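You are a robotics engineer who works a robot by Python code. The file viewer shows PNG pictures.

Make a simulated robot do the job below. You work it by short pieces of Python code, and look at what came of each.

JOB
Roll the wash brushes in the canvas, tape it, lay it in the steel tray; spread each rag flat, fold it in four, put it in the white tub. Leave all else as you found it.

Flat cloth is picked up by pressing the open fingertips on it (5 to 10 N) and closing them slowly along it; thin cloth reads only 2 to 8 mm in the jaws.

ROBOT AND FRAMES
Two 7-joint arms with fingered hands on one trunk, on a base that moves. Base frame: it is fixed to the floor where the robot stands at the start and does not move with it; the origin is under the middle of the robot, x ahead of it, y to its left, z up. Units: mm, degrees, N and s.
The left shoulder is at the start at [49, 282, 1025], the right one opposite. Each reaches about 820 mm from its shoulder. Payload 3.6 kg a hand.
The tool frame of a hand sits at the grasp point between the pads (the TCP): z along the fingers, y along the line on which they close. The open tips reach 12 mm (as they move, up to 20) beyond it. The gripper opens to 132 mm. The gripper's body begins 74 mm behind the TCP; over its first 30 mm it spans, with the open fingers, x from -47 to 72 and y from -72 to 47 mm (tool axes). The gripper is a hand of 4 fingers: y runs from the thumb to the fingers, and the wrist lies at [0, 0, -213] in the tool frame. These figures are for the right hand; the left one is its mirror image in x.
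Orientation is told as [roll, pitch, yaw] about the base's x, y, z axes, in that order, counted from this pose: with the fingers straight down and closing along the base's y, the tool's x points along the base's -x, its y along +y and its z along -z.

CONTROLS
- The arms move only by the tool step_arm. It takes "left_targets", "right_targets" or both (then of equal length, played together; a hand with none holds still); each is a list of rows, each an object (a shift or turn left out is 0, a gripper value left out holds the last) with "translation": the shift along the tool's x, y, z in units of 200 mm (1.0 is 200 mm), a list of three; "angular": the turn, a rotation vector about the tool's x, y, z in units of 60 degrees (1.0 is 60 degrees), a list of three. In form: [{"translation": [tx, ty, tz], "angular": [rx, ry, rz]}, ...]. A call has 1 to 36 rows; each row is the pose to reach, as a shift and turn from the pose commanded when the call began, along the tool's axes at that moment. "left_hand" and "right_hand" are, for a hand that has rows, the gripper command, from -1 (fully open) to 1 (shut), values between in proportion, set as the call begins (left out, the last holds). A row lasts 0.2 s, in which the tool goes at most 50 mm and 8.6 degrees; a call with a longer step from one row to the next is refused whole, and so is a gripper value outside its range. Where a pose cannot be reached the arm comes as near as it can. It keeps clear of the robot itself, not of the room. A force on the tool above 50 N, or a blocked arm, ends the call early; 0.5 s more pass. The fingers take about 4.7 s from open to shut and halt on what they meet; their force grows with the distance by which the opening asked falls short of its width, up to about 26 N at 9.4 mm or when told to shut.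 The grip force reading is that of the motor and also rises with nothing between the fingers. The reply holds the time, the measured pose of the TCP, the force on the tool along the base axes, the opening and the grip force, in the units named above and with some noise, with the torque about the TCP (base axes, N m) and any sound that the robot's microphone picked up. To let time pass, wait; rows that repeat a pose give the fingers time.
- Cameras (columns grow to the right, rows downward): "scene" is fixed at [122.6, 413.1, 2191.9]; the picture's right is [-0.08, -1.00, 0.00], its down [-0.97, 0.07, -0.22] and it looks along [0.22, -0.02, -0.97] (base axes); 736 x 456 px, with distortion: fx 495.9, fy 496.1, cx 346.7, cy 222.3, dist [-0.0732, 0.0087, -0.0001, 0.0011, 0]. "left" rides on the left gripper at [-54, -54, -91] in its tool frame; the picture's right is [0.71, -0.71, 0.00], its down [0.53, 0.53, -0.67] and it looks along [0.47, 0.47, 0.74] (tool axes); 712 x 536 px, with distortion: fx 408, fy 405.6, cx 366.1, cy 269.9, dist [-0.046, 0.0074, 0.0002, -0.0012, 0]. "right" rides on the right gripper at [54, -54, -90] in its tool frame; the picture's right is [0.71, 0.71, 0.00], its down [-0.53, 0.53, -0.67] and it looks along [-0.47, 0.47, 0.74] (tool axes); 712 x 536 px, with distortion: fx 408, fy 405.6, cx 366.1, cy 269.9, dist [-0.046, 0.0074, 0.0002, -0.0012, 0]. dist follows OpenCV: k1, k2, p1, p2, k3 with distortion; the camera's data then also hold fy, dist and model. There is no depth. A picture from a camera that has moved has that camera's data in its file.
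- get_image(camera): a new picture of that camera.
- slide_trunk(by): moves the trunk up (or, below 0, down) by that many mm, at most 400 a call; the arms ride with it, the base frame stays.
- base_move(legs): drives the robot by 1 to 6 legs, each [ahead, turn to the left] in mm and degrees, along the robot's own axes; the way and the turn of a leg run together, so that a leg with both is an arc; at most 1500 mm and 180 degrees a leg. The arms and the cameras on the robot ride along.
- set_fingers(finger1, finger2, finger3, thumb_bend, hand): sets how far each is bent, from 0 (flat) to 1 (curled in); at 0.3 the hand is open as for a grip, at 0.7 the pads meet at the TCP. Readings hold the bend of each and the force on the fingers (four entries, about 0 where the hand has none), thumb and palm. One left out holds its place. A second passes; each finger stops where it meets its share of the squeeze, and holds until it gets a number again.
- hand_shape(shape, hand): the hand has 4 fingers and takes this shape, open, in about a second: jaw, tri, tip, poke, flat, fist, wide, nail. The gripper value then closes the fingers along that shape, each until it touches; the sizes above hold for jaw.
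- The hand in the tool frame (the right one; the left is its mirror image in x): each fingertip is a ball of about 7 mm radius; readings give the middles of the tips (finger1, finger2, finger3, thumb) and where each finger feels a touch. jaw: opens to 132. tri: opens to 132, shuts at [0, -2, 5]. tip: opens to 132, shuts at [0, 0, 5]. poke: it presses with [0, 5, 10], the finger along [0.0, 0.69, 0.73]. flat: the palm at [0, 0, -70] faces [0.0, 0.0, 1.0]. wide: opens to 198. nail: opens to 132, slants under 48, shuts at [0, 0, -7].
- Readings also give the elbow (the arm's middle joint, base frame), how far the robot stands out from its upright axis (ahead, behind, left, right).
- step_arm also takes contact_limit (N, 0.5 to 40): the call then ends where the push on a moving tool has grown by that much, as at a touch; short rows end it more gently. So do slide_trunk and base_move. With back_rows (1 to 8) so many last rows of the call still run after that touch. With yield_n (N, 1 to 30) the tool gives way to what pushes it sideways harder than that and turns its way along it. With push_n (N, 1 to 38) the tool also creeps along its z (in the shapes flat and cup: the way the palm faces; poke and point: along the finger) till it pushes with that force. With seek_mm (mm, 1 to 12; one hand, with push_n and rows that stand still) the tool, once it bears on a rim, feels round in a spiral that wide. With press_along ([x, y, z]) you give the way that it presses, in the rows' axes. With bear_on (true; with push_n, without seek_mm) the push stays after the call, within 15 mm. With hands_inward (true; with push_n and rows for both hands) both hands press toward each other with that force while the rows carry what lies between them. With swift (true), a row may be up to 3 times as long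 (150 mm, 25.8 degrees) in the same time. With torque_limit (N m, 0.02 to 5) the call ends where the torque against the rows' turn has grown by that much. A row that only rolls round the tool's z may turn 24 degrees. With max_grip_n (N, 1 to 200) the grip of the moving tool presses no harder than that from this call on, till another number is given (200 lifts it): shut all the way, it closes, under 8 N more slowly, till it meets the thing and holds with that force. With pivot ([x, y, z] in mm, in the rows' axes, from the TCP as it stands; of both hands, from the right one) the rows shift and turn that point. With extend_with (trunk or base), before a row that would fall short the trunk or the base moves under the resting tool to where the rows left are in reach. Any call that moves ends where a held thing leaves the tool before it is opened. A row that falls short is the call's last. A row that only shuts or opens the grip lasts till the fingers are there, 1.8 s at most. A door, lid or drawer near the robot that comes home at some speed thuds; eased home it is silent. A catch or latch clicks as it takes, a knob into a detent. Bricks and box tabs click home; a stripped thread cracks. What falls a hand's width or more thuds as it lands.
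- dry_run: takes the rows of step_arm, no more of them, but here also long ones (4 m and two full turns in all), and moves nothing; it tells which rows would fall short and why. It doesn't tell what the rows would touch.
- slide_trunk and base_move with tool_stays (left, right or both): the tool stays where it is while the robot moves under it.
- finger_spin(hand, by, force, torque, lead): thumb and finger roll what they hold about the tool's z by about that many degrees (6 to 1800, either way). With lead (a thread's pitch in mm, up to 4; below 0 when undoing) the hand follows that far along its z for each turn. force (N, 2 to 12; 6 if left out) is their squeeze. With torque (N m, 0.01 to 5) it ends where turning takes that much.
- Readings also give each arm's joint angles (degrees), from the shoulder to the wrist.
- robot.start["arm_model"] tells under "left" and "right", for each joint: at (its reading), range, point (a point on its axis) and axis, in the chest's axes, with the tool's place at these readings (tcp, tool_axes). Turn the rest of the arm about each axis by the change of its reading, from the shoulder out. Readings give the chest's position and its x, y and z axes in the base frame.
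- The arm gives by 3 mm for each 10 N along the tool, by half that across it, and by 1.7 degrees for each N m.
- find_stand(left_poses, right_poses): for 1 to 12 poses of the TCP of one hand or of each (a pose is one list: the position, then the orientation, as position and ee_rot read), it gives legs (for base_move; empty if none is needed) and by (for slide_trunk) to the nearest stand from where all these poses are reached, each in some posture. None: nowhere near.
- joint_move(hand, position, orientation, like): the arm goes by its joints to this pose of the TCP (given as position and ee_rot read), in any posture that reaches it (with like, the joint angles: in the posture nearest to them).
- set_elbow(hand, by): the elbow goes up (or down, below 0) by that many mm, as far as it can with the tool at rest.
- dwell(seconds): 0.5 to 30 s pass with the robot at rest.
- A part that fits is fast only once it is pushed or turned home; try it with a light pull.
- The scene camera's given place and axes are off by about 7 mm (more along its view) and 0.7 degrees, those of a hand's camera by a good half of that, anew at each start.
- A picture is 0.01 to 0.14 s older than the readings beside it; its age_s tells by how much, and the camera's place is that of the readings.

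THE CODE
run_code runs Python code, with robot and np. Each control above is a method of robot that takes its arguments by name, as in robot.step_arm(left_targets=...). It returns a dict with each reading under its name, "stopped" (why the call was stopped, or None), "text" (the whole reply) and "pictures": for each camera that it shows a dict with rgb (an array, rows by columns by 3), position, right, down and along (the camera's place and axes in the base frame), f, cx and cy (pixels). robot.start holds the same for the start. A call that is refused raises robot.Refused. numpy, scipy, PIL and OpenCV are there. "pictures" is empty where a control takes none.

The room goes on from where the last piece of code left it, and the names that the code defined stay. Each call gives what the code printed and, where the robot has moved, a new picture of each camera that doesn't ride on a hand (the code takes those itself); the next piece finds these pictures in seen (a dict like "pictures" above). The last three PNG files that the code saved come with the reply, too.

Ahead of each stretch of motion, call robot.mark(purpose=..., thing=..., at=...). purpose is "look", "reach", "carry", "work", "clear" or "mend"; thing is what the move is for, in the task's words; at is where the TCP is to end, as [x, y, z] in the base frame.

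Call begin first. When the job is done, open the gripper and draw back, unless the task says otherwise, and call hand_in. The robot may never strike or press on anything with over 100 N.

Request:
begin()

```text
The code runs in /workdir/runs/start0.
time: 0.0
left_position: [316.1, 483.8, 1079.4]
left_ee_rot: [0.2, 0.3, 0.3]
left_wrist_force: [0.0, 0.0, 0.0]
left_wrist_torque: [0.0, 0.0, 0.0]
left_opening: 131.9
left_gripper_force: 0.1
left_shape: jaw
left_bend: [0.3, 0.3, 0.3, 0.3]
left_finger forces: [0.1, 0.0, 0.0, 0.0, 0.1, 0.0]
left_fingertips: [[-72.3, -0.3, 5.3], [0.0, 72.8, 5.4], [73.2, -0.2, 4.8], [0.1, -72.8, 5.3]]
left_joint angles: [26.7, 134.3, -8.7, 100.4, -45.2, 96.9, -80.4]
left_elbow: [32.9, 509.0, 1240.0]
right_position: [416.0, 4.6, 1148.9]
right_ee_rot: [0.2, -0.3, 0.4]
right_wrist_force: [0.0, 0.0, 0.0]
right_wrist_torque: [0.0, 0.0, 0.0]
right_opening: 131.9
right_gripper_force: 0.0
right_shape: jaw
right_bend: [0.3, 0.3, 0.3, 0.3]
right_finger forces: [0.0, 0.0, 0.1, 0.0, 0.0, 0.0]
right_fingertips: [[72.0, -0.6, 5.1], [-0.6, 72.1, 4.2], [-71.8, -0.4, 4.4], [0.3, -72.9, 4.8]]
right_joint angles: [144.6, 28.8, -97.1, 61.0, 141.8, -100.0, -29.9]
right_elbow: [260.9, -230.0, 1288.8]
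trunk travel left (down, up): [-301.0, 375.0]
robot x, y, heading: [0.9, 0.6, -0.2]
stands out: [500.0, 250.0, 580.0, 340.0]
chest position: [20.6, -0.0, 1024.0]
chest axes: [[0.9955, -0.0001, -0.0952], [0.0, 1.0, -0.0001], [0.0952, 0.0001, 0.9955]]
at 0 s; pictures: scene
```

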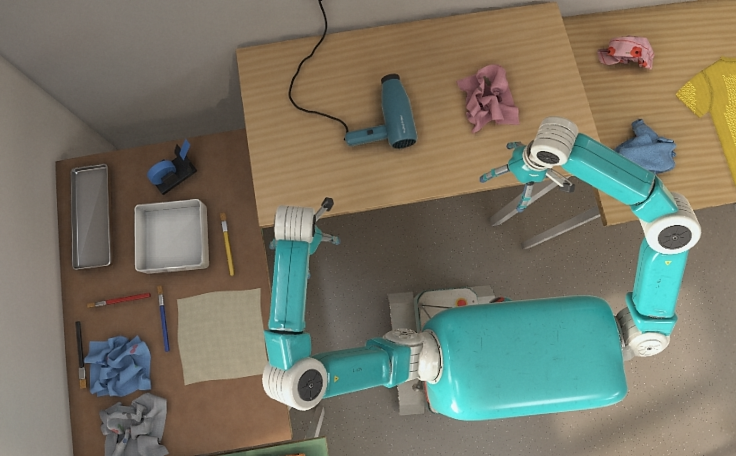

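```python
import numpy as np, cv2
from PIL import Image
print(robot.start.keys())
for k,v in robot.start.items():
    if k not in('pictures','text'): print(k,v)
p=robot.start['pictures']['scene']
print({k:v for k,v in p.items() if k!='rgb'})
im=Image.fromarray(p['rgb'])
im.crop((40,120,340,456)).resize((1200,1344),Image.LANCZOS).save('a.png')
im.resize((1472,912),Image.LANCZOS).save('b.png')
```

```text
dict_keys(['stopped', 'text', 'time', 'left_position', 'left_ee_rot', 'left_wrist_force', 'left_wrist_torque', 'left_opening', 'left_gripper_force', 'left_shape', 'left_bend', 'left_finger forces', 'left_fingertips', 'left_joint angles', 'left_elbow', 'right_position', 'right_ee_rot', 'right_wrist_force', 'right_wrist_torque', 'right_opening', 'right_gripper_force', 'right_shape', 'right_bend', 'right_finger forces', 'right_fingertips', 'right_joint angles', 'right_elbow', 'trunk travel left (down, up)', 'robot x, y, heading', 'stands out', 'chest position', 'chest axes', 'pictures', 'arm_model'])
stopped None
time 0.0
left_position [316.1, 483.8, 1079.4]
left_ee_rot [0.2, 0.3, 0.3]
left_wrist_force [0.0, 0.0, 0.0]
left_wrist_torque [0.0, 0.0, 0.0]
left_opening 131.9
left_gripper_force 0.1
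left_shape jaw
left_bend [0.3, 0.3, 0.3, 0.3]
left_finger forces [0.1, 0.0, 0.0, 0.0, 0.1, 0.0]
left_fingertips [[-72.3, -0.3, 5.3], [0.0, 72.8, 5.4], [73.2, -0.2, 4.8], [0.1, -72.8, 5.3]]
left_joint angles [26.7, 134.3, -8.7, 100.4, -45.2, 96.9, -80.4]
left_elbow [32.9, 509.0, 1240.0]
right_position [416.0, 4.6, 1148.9]
right_ee_rot [0.2, -0.3, 0.4]
right_wrist_force [0.0, 0.0, 0.0]
right_wrist_torque [0.0, 0.0, 0.0]
right_opening 131.9
right_gripper_force 0.0
right_shape jaw
right_bend [0.3, 0.3, 0.3, 0.3]
right_finger forces [0.0, 0.0, 0.1, 0.0, 0.0, 0.0]
right_fingertips [[72.0, -0.6, 5.1], [-0.6, 72.1, 4.2], [-71.8, -0.4, 4.4], [0.3, -72.9, 4.8]]
right_joint angles [144.6, 28.8, -97.1, 61.0, 141.8, -100.0, -29.9]
right_elbow [260.9, -230.0, 1288.8]
trunk travel left (down, up) [-301.0, 375.0]
robot x, y, heading [0.9, 0.6, -0.2]
stands out [500.0, 250.0, 580.0, 340.0]
chest position [20.6, -0.0, 1024.0]
chest axes [[0.9955, -0.0001, -0.0952], [0.0, 1.0, -0.0001], [0.0952, 0.0001, 0.9955]]
arm_model {'left': {'at': [26.73, 134.34, -8.71, 100.36, -45.24, 96.9, -80.39], 'range': [[-66.0, 170.0], [-23.0, 147.0], [-147.0, 147.0], [2.0, 144.0], [-164.0, 164.0], [-115.0, 115.0], [-172.0, 172.0]], 'point': [[19.1, 214.5, 1.5], [28.2, 281.9, 3.5], [8.9, 350.2, 64.6], [-8.5, 508.7, 216.7], [79.5, 514.6, 256.3], [268.4, 483.2, 297.0], [273.4, 483.4, 242.3]], 'axis': [[0.0002, -0.9553, -0.2956], [0.8928, -0.1329, 0.4303], [0.2057, -0.7296, -0.6522], [0.2608, 0.6832, -0.682], [-0.9648, 0.1606, -0.2081], [0.1605, 0.9869, 0.0176], [-0.0909, -0.0029, 0.9959]], 'slides': [False, False, False, False, False, False, False], 'tcp': [287.8, 483.8, 85.0], 'tool_axes': [[-0.9958, -0.0056, -0.0909], [-0.0058, 1.0, 0.0024], [0.0909, 0.0029, -0.9959]]}, 'right': {'at': [144.57, 28.82, -97.12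, 60.96, 141.85, -99.98, -29.91], 'range': [[-66.0, 170.0], [-23.0, 147.0], [-147.0, 147.0], [2.0, 144.0], [-164.0, 164.0], [-115.0, 115.0], [-172.0, 172.0]], 'point': [[19.1, -214.6, 1.4], [30.8, -271.9, 36.3], [83.9, -267.8, 113.3], [214.1, -230.6, 287.1], [268.3, -164.1, 331.5], [359.4, 3.7, 375.5], [364.9, 3.9, 320.8]], 'axis': [[-0.0002, -0.9554, 0.2955], [0.8152, -0.1713, -0.5532], [0.5672, 0.0432, 0.8225], [-0.7945, 0.292, 0.5325], [0.4651, 0.8563, 0.2244], [0.866, -0.4928, 0.0854], [0.1004, 0.0039, -0.9949]], 'slides': [False, False, False, False, False, False, False], 'tcp': [380.8, 4.5, 163.7], 'tool_axes': [[-0.9949, -0.0067, -0.1004], [-0.0071, 1.0, 0.0032], [0.1004, 0.0039, -0.9949]]}}
{'position': array([ 122.6,  413.1, 2191.9]), 'right': array([-0.0763, -0.9971,  0.    ]), 'down': array([-0.9721,  0.0744, -0.2223]), 'along': array([ 0.2216, -0.017 , -0.975 ]), 'f': 495.9, 'cx': 346.7, 'cy': 222.3, 'fy': 496.1, 'dist': array([-0.0732,  0.0087, -0.0001,  0.0011,  0.    ]), 'model': 'radial', 'age_s': 0.111}
at 0 s; pictures: a.png, b.png
```

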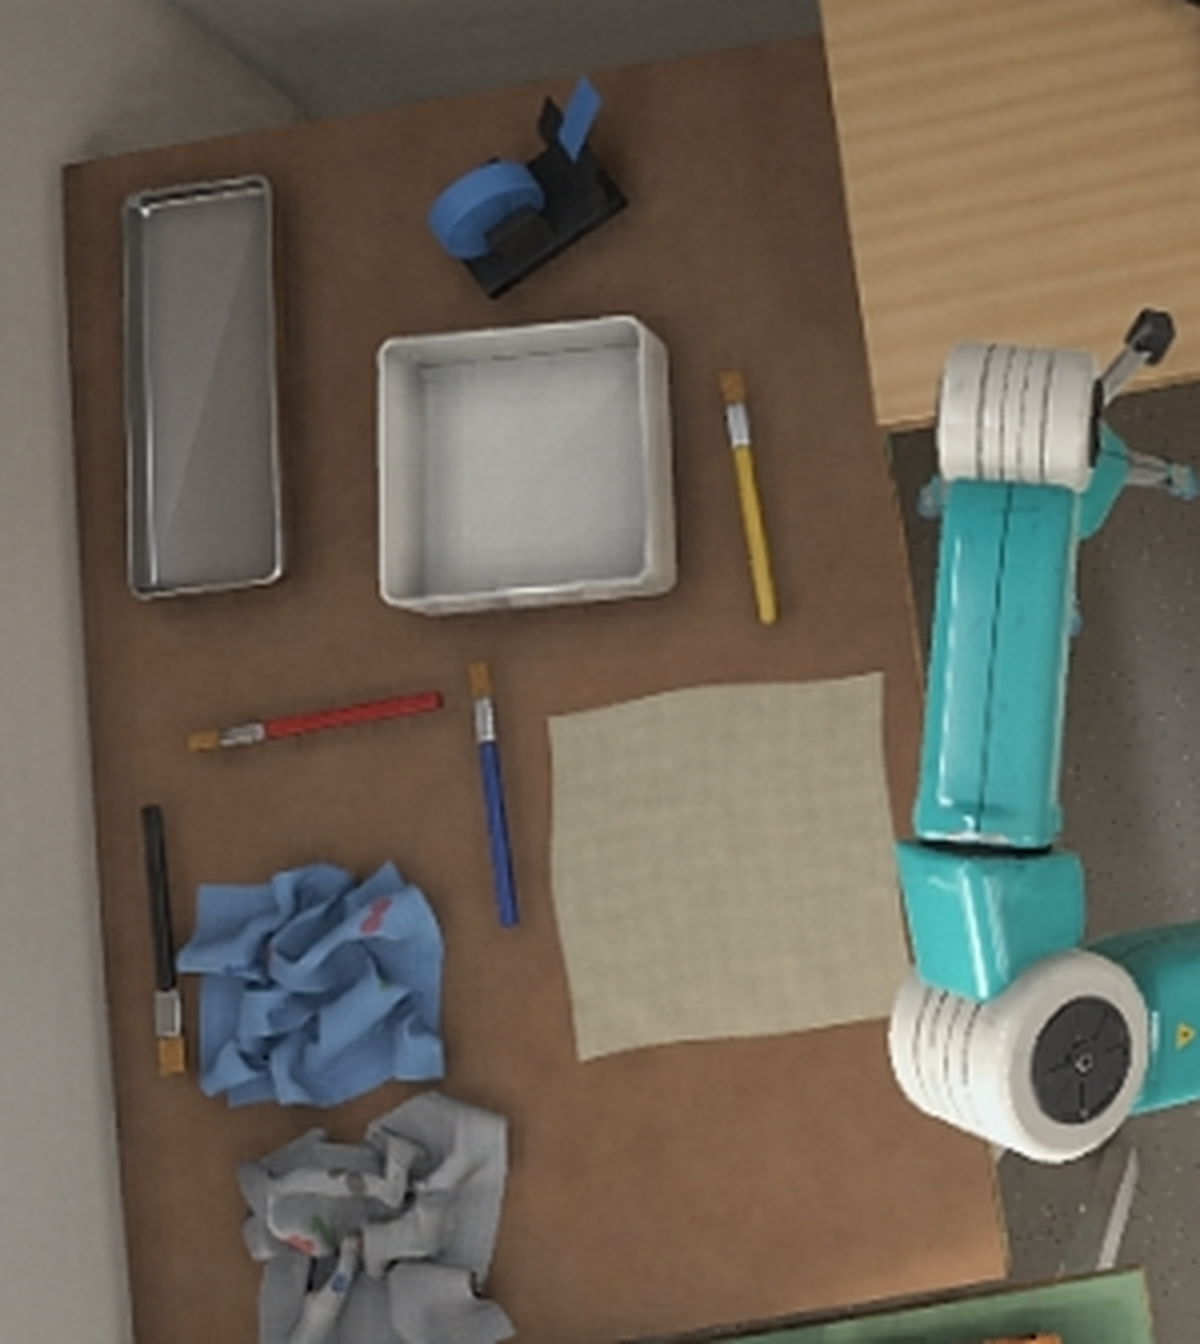

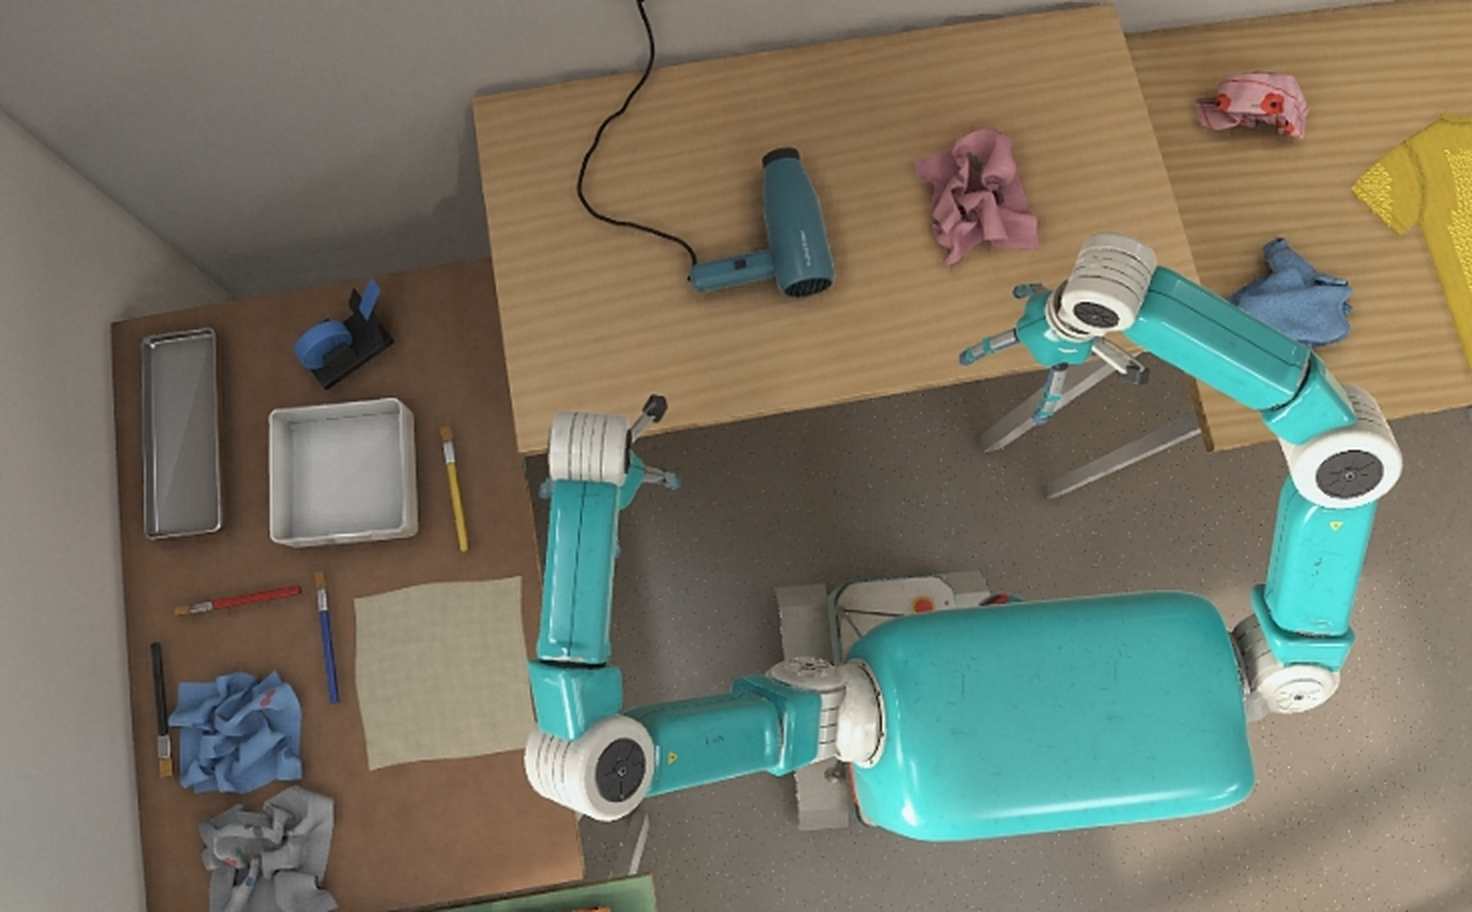

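```python
r=robot.get_image(camera='left'); print(r.keys()); L=r['pictures']['left']
r=robot.get_image(camera='right'); R=r['pictures']['right']
Image.fromarray(L['rgb']).save('l.png');Image.fromarray(R['rgb']).save('r.png')
print({k:v for k,v in L.items() if k!='rgb'})
print({k:v for k,v in R.items() if k!='rgb'})
fr=[robot.get_image(camera='scene')['pictures']['scene']['rgb'].astype(float) for i in range(8)]
avg=np.mean(fr,0).astype(np.uint8)
Image.fromarray(avg).crop((420,10,736,220)).resize((1580,1050),Image.LANCZOS).save('c.png')
```

```text
dict_keys(['stopped', 'text', 'taken', 'pictures'])
{'position': array([ 370.4,  429.8, 1169.1]), 'right': array([-0.7028, -0.7114,  0.0023]), 'down': array([-0.5258,  0.5215,  0.672 ]), 'along': array([-0.4793,  0.4711, -0.7405]), 'f': 408.0, 'cx': 366.1, 'cy': 269.9, 'fy': 405.6, 'dist': array([-0.046 ,  0.0074,  0.0002, -0.0012,  0.    ]), 'model': 'radial', 'age_s': 0.1}
{'position': array([ 361.8,  -50.1, 1238.5]), 'right': array([-0.7122,  0.702 , -0.0011]), 'down': array([0.5193, 0.5279, 0.6721]), 'along': array([ 0.4723,  0.4782, -0.7405]), 'f': 408.0, 'cx': 366.1, 'cy': 269.9, 'fy': 405.6, 'dist': array([-0.046 ,  0.0074,  0.0002, -0.0012,  0.    ]), 'model': 'radial', 'age_s': 0.097}
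at 0 s; pictures: l.png, r.png, c.png
```

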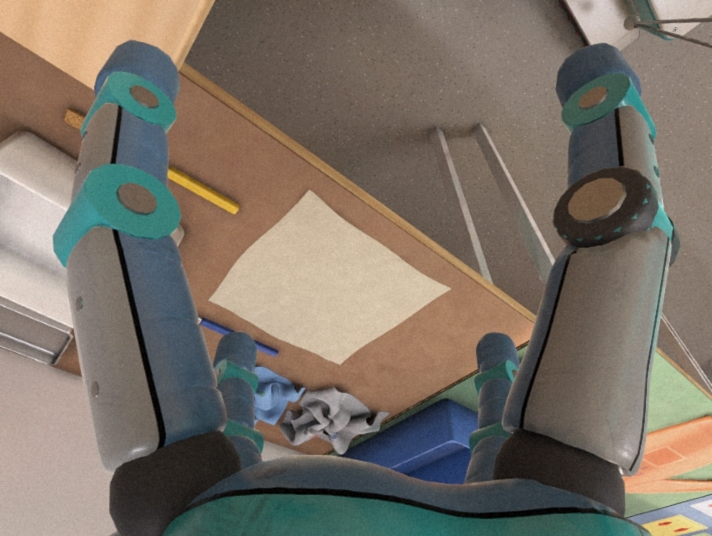

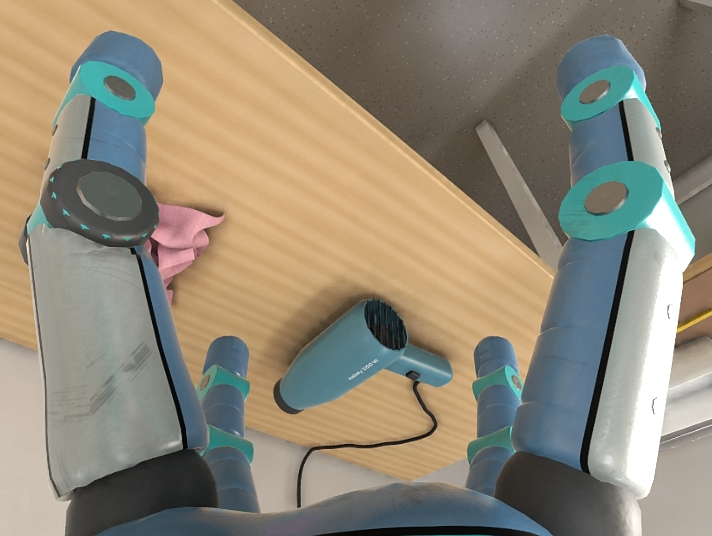

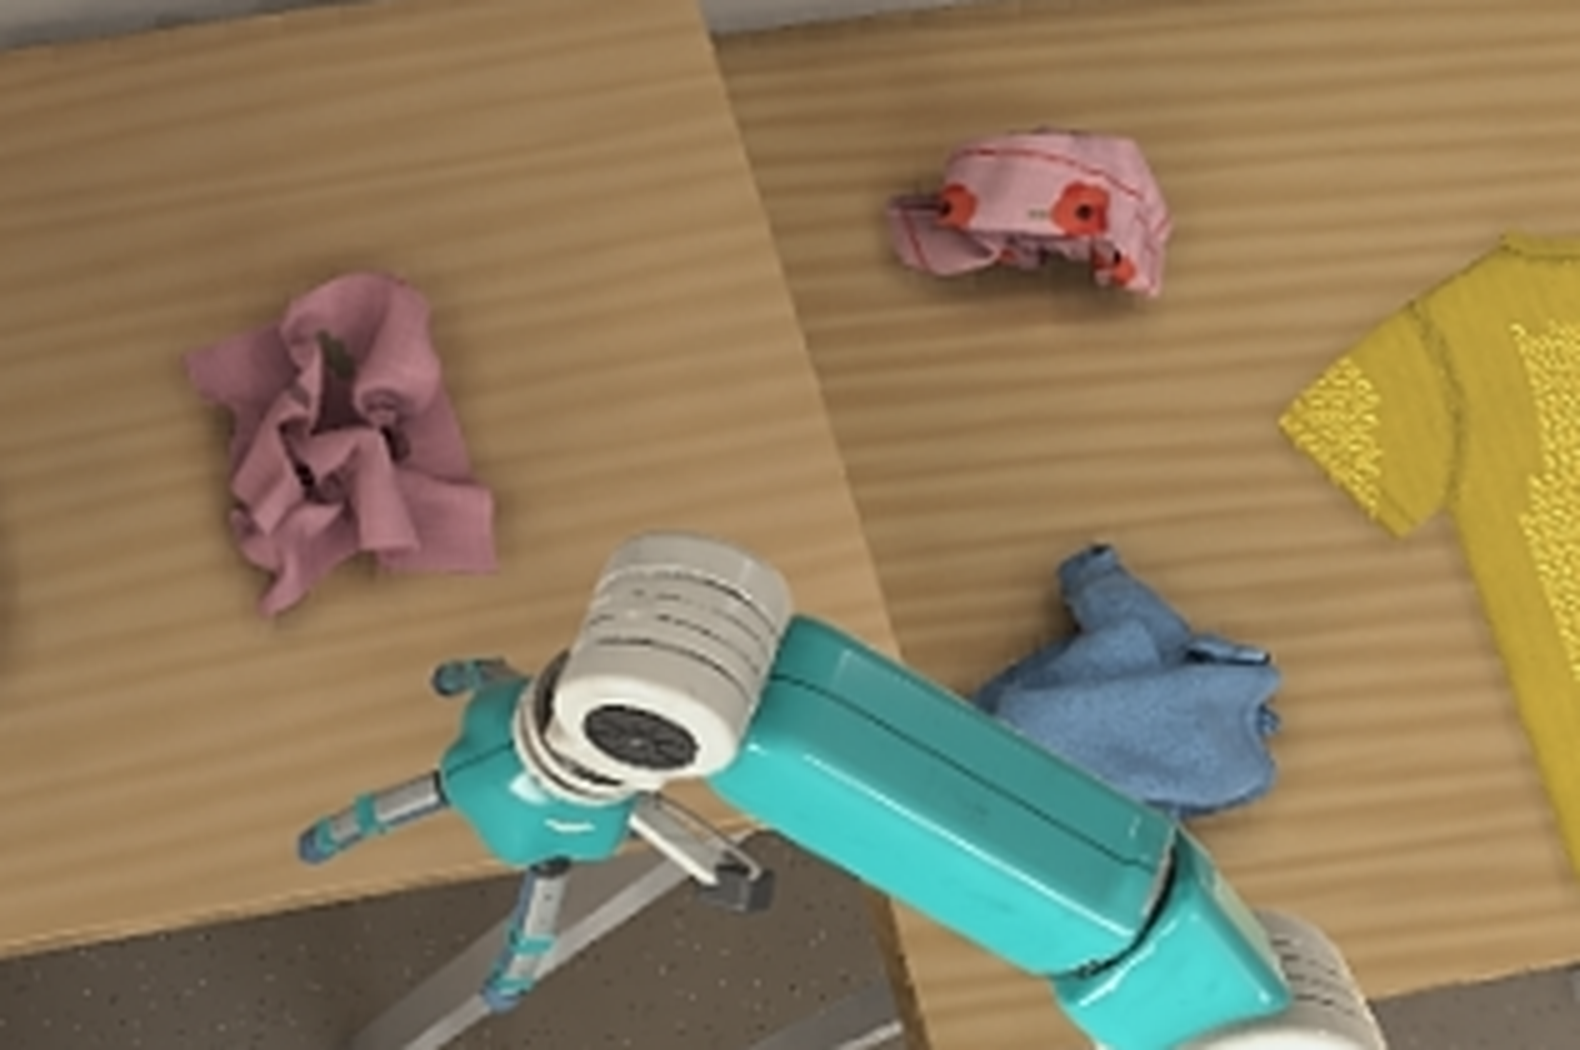

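```python
from scipy.spatial.transform import Rotation as Rot
def K(p): return np.array([[p['f'],0,p['cx']],[0,p.get('fy',p['f']),p['cy']],[0,0,1.]])
def Rm(p): return np.array([p['right'],p['down'],p['along']]).T
def ray(p,uv):
    n=cv2.undistortPoints(np.array([[uv]],float),K(p),np.array(p['dist']))[0,0]
    d=Rm(p)@np.array([n[0],n[1],1.]); return np.array(p['position'],float),d/np.linalg.norm(d)
def onz(p,uv,z):
    o,d=ray(p,uv); return o+d*(z-o[2])/d[2]
def proj(p,X):
    X=np.atleast_2d(np.array(X,float)); c=(X-p['position'])@Rm(p)
    return cv2.projectPoints(c,np.zeros(3),np.zeros(3),K(p),np.array(p['dist']))[0][:,0]
def tri(obs):
    A=np.zeros((3,3));b=np.zeros(3);rs=[ray(p,uv) for p,uv in obs]
    for o,d in rs:
        M=np.eye(3)-np.outer(d,d);A+=M;b+=M@o
    X=np.linalg.solve(A,b)
    return X,[round(float(np.linalg.norm(np.cross(X-o,d))),1) for o,d in rs]
np.set_printoptions(precision=1,suppress=True,linewidth=160)
def snap(cam,n=1):
    ps=[robot.get_image(camera=cam)['pictures'][cam] for i in range(n)]
    p=dict(ps[-1]); p['rgb']=np.mean([q['rgb'].astype(float) for q in ps],0).round().astype(np.uint8); return p
def zoom(p,box,s,fn):
    im=Image.fromarray(p['rgb']).crop(box); im.resize((int(im.width*s),int(im.height*s)),Image.BICUBIC).save(fn)
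S0=dict(p); S0['rgb']=avg
def z4(u,v): return (u/4+40-0.375,v/4+120-0.375)
for a,b in [((882,673),(310,190)),((549,717),(209,300)),((580,1060),(340,364)),((767,622),(238,210)),((510,925),(278,353))]:
    print(tri([(S0,z4(*a)),(L,b)]))
print('table corner',tri([(S0,z4(880,428)),(L,(180,68))]))
print('dryer',tri([(S0,(390.5,77)),(R,(287,398))]), tri([(S0,(519,124)),(R,(225,215))]))
```

```text
(array([260.9, 635.3, 803.5]), [12.3, 12.3])
(array([244.1, 879.3, 783.3]), [14.8, 14.8])
(array([ 12.6, 857.8, 787.5]), [12.1, 12.1])
(array([300.4, 719. , 790. ]), [14.6, 14.6])
(array([103.6, 905.2, 788.1]), [14.0, 14.0])
table corner (array([431.6, 636.4, 772.4]), [20.9, 20.9])
dryer (array([810.2, 239.9, 937.9]), [4.1, 4.1]) (array([ 559.9,  -28.2, 1048.1]), [43.6, 43.6])
at 0 s; pictures: none, as the robot has not moved
```

```python
R0=np.diag([-1.,1,-1])
def rotm(e): return Rot.from_euler('xyz',e,degrees=True).as_matrix()@R0
st=robot.start
from PIL import ImageDraw
def overlay(p,box,s,fn,pts=(),lines=()):
    im=Image.fromarray(p['rgb']).crop(box); im=im.resize((int(im.width*s),int(im.height*s)),Image.BICUBIC); d=ImageDraw.Draw(im)
    f=lambda uv:((uv[0]+.5-box[0])*s,(uv[1]+.5-box[1])*s)
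    for X in pts:
        u,v=f(proj(p,X)[0]); d.line([u-6,v,u+6,v],fill='red');d.line([u,v-6,u,v+6],fill='red')
    for Ls in lines:
        d.line([f(q) for q in proj(p,Ls)],fill='yellow')
    im.save(fn)
tips={}
for h in('left','right'):
    tips[h]=[np.array(st[h+'_position'])+rotm(st[h+'_ee_rot'])@np.array(t) for t in st[h+'_fingertips']]
    print(h,np.array(tips[h]),proj(S0,tips[h]))
overlay(S0,(255,185,355,295),9,'a.png',tips['left']+[L['position']])
overlay(S0,(470,110,590,225),9,'b.png',tips['right']+[R['position']])
print(proj(L,tips['left']),proj(R,tips['right']))
```

```text
left [[ 388.4  483.9 1073.7]
 [ 315.7  556.6 1074.3]
 [ 242.9  483.2 1075. ]
 [ 316.4  411.  1073.8]] [[307.5 220.3]
 [277.6 253.6]
 [311.6 283. ]
 [341.1 248.6]]
right [[ 344.     3.5 1143.4]
 [ 416.1   76.7 1145. ]
 [ 487.8    4.7 1144.9]
 [ 416.2  -68.3 1143.8]] [[525.3 216.5]
 [488.1 187.2]
 [514.9 154.6]
 [551.5 182.8]]
[[132.2  64.9]
 [231.  350.4]
 [499.5 351.6]
 [597.5  65.4]] [[594.2  68. ]
 [497.4 353.5]
 [232.2 351.7]
 [130.8  65.7]]
at 0 s; pictures: a.png, b.png
```

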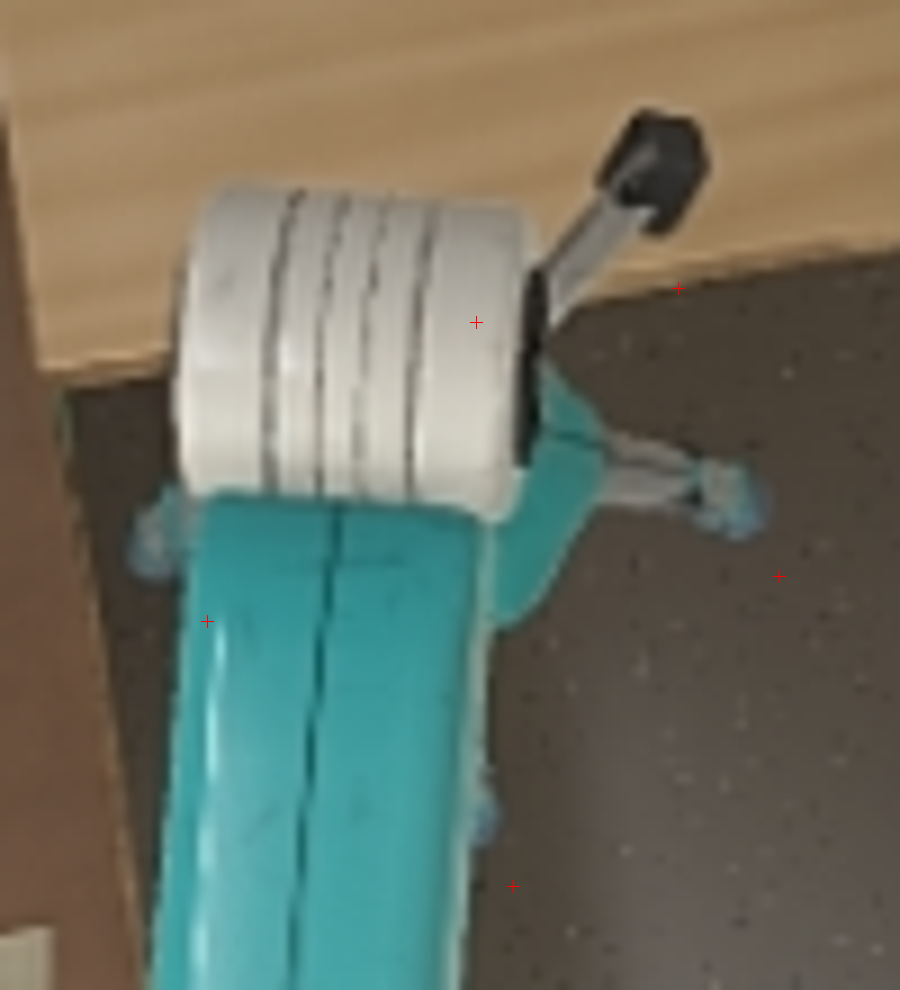

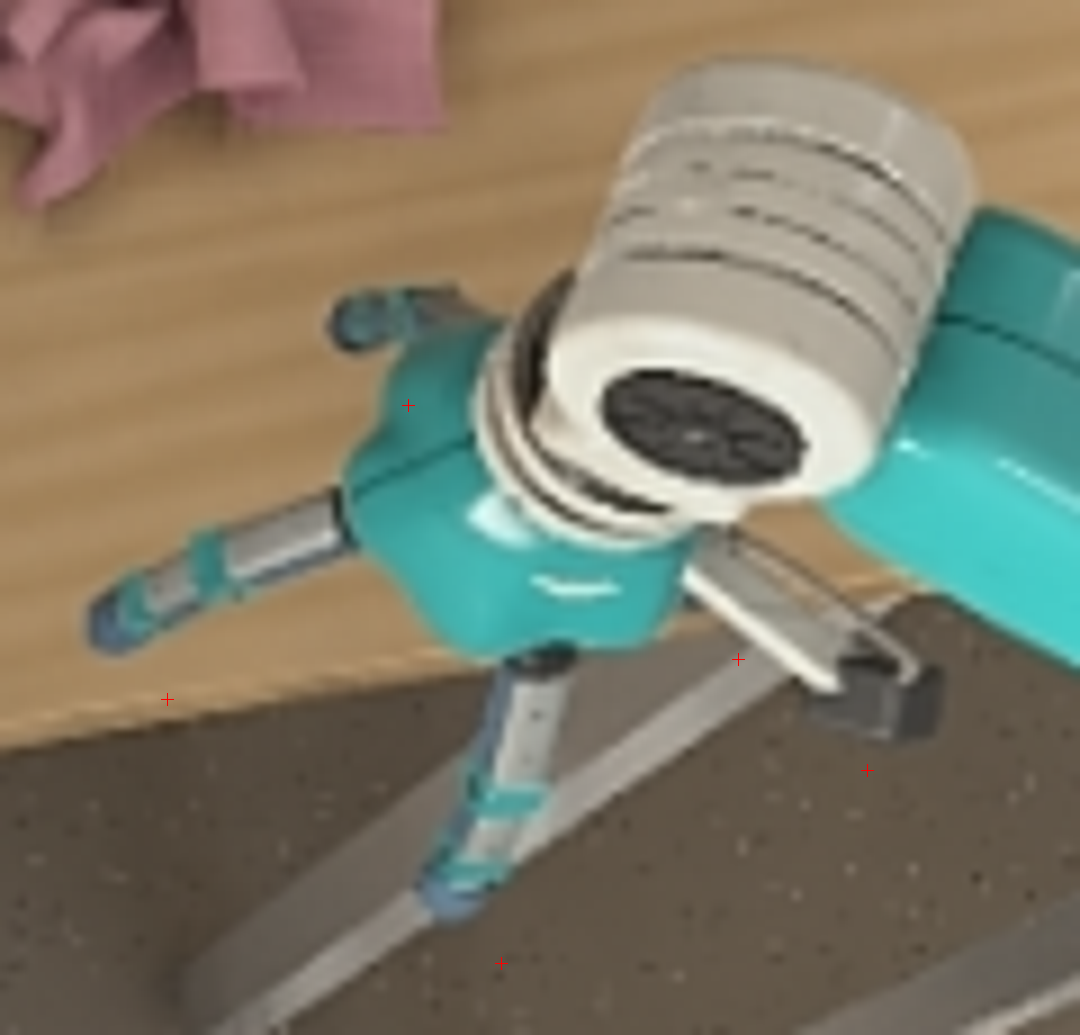

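```python
from scipy.optimize import least_squares
cal=[(tips['left'][3],(336.2,240.4)),(tips['left'][1],(272.3,245.4)),(tips['left'][2],(306.7,275.0)),
     (tips['right'][0],(520.1,208.2)),(tips['right'][1],(482.6,178.6)),(tips['right'][2],(509.3,145.3))]
Sraw={k:v for k,v in robot.start['pictures']['scene'].items()}
def corr(p,x):
    q=dict(p); M=Rot.from_rotvec(np.radians(x[3:6])).as_matrix()@Rm(p)
    q['position']=np.array(p['position'])+x[:3]; q['right'],q['down'],q['along']=M.T; return q
def res(x):
    q=corr(Sraw,x)
    return np.concatenate([(proj(q,[c[0] for c in cal])-np.array([c[1] for c in cal])).ravel()/1.5,x[:3]/7,x[3:]/0.7])
xs=least_squares(res,np.zeros(6)).x; print(np.round(xs,2).tolist(),res(xs))
def scene(n=4):
    q=snap('scene',n); return corr(q,xs)
S0=corr(dict(Sraw,rgb=avg),xs)
for a,b in [((882,673),(310,190)),((549,717),(209,300)),((580,1060),(340,364)),((767,622),(238,210)),((510,925),(278,353))]:
    print(tri([(S0,z4(*a)),(L,b)]))
print('table corner',tri([(S0,z4(880,428)),(L,(180,68))]))
print('dryer',tri([(S0,(390.5,77)),(R,(287,398))]), tri([(S0,(474.5,132)),(R,(225,215))]))
def ortho(p,x0,x1,y0,y1,z,s,fn=None,grid=50):
    # picture with +y up... columns: x grows right ; rows: y grows up
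    xs_=np.arange(x0,x1,1/s); ys_=np.arange(y1,y0,-1/s)
    X,Y=np.meshgrid(xs_,ys_); P=np.stack([X.ravel(),Y.ravel(),np.full(X.size,float(z))],1)
    c=(P-p['position'])@Rm(p); zz=np.maximum(c[:,2],1e-3); a=c[:,0]/zz;b=c[:,1]/zz; r2=a*a+b*b
    k1,k2,p1,p2,k3=p['dist']; f=1+k1*r2+k2*r2*r2
    u=(a*f+2*p1*a*b+p2*(r2+2*a*a))*p['f']+p['cx']; v=(b*f+p1*(r2+2*b*b)+2*p2*a*b)*p['fy']+p['cy']
    u[(c[:,2]<1)|(r2>3)]=-100
    im=cv2.remap(p['rgb'],u.reshape(X.shape).astype(np.float32),v.reshape(X.shape).astype(np.float32),cv2.INTER_CUBIC)
    I=Image.fromarray(im)
    if grid:
        d=ImageDraw.Draw(I,'RGBA')
        for x in np.arange(np.ceil(x0/grid)*grid,x1,grid):
            d.line([(x-x0)*s,0,(x-x0)*s,I.height],fill=(255,255,255,60)); d.text(((x-x0)*s+2,2),str(int(x)),fill=(255,255,0,255))
        for y in np.arange(np.ceil(y0/grid)*grid,y1,grid):
            d.line([0,(y1-y)*s,I.width,(y1-y)*s],fill=(255,255,255,60)); d.text((2,(y1-y)*s+2),str(int(y)),fill=(255,255,0,255))
    if fn: I.save(fn)
    return I
ortho(S0,-300,800,500,1300,790,1.4,'a.png');ortho(L,-700,800,300,1300,790,1.0,'b.png')
```

```text
[-3.77, -2.19, -1.34, -0.36, 0.78, -0.28] [-0.1  0.   0.1  0.2 -0.  -0.1 -0.2 -0.3  0.2  0.   0.2  0.4 -0.5 -0.3 -0.2 -0.5  1.1 -0.4]
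(array([248.3, 635.2, 785.1]), [0.6, 0.6])
(array([233.7, 873.8, 780. ]), [2.5, 2.5])
(array([ -2. , 858.5, 777.4]), [1.2, 1.2])
(array([289.5, 715. , 782.9]), [2.1, 2.1])
(array([ 91.6, 903.6, 780.8]), [2.5, 2.5])
table corner (array([419.2, 627.3, 777.7]), [8.0, 8.0])
dryer (array([780.8, 226.5, 952.5]), [1.7, 1.7]) (array([611.8,  10.7, 921.4]), [2.4, 2.4])
at 0 s; pictures: a.png, b.png
```

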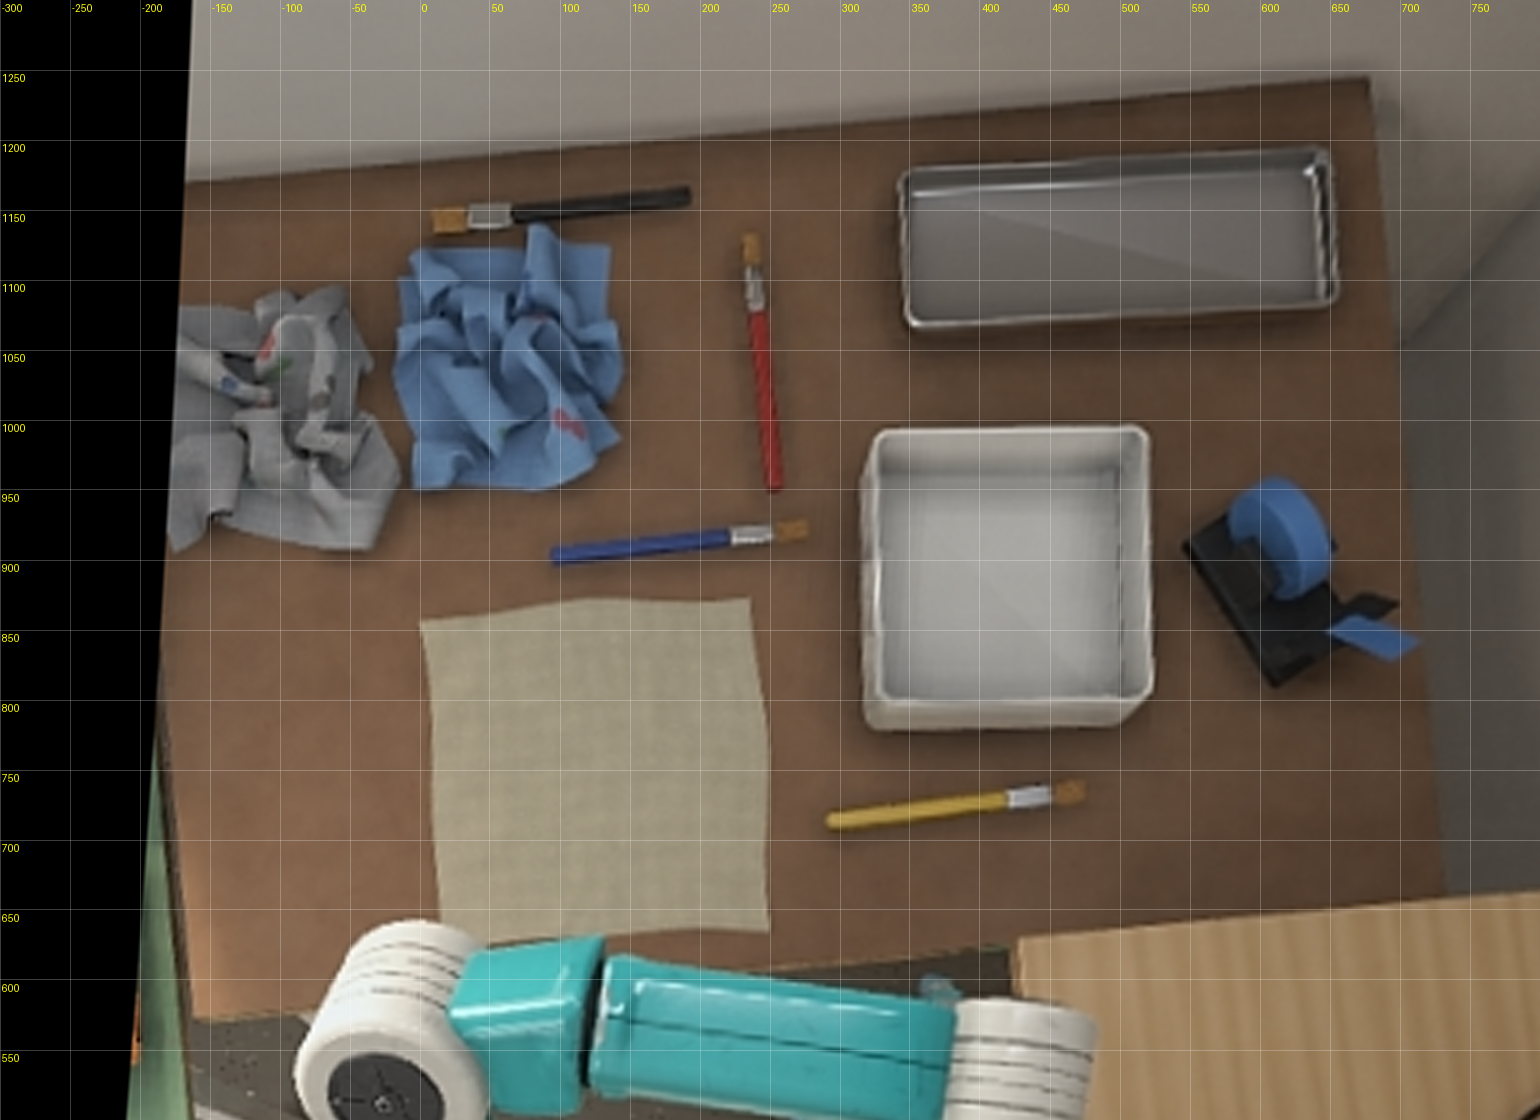

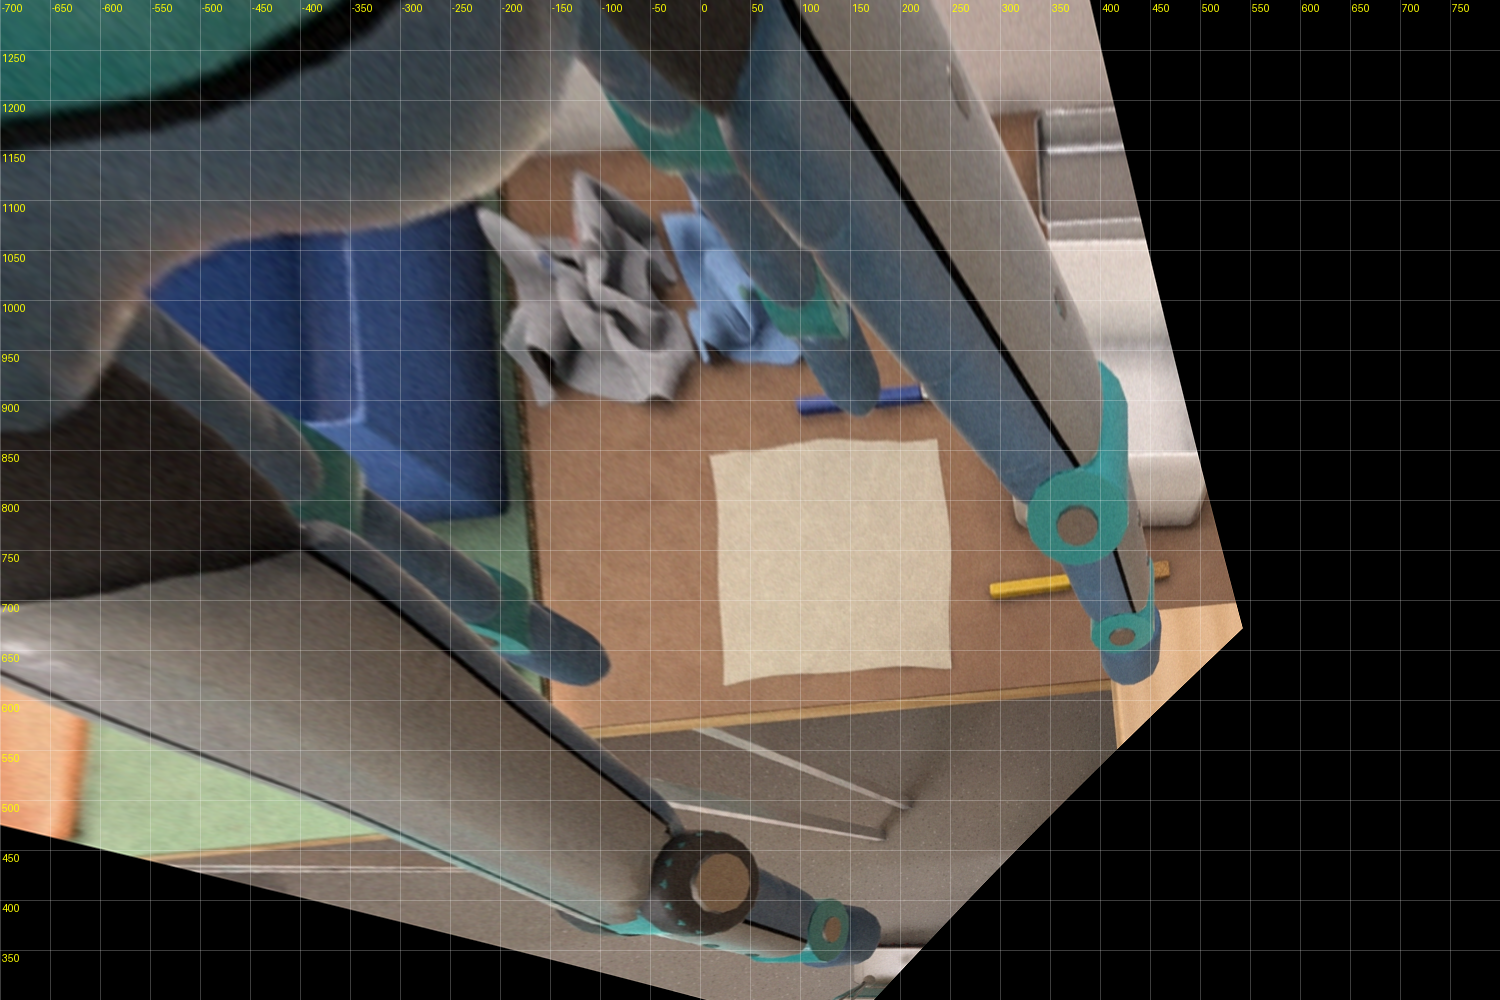

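```python
ortho(S0,-500,1000,-900,900,0,0.7,'a.png',100);ortho(S0,-300,1100,-700,800,920,0.8,'b.png',100)
zoom(S0,(370,270,530,430),7,'c.png')
for nm,lp,rp in [('black',[[100,1150,785,0,0,95]],None),('tray',None,[[500,1110,830,0,0,95]]),('tape',None,[[640,830,860,0,0,95]]),('canvas',[[20,650,785,0,0,95],[20,850,785,0,0,95]],[[240,650,785,0,0,95],[240,850,785,0,0,95]])]:
    kw={}
    if lp: kw['left_poses']=lp
    if rp: kw['right_poses']=rp
    r=robot.find_stand(**kw); print(nm,r)
```

```text
black {'stopped': None, 'text': 'legs: [[0.0, 78.7], [382.4, 0.0], [0.0, -78.7]]\nby: 0.0', 'legs': [[0.0, 78.7], [382.4, 0.0], [0.0, -78.7]], 'by': 0.0, 'pictures': {}}
tray {'stopped': None, 'text': 'legs: [[0.0, 74.1], [546.0, 0.0], [0.0, 15.9]]\nby: 0.0', 'legs': [[0.0, 74.1], [546.0, 0.0], [0.0, 15.9]], 'by': 0.0, 'pictures': {}}
tape {'stopped': None, 'text': 'legs: [[0.0, 68.2], [403.9, 0.0], [0.0, 21.8]]\nby: 0.0', 'legs': [[0.0, 68.2], [403.9, 0.0], [0.0, 21.8]], 'by': 0.0, 'pictures': {}}
canvas {'stopped': None, 'text': 'legs: [[0.0, 68.2], [403.9, 0.0], [0.0, 21.8]]\nby: 0.0', 'legs': [[0.0, 68.2], [403.9, 0.0], [0.0, 21.8]], 'by': 0.0, 'pictures': {}}
at 0 s; pictures: scene, a.png, b.png, c.png
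```

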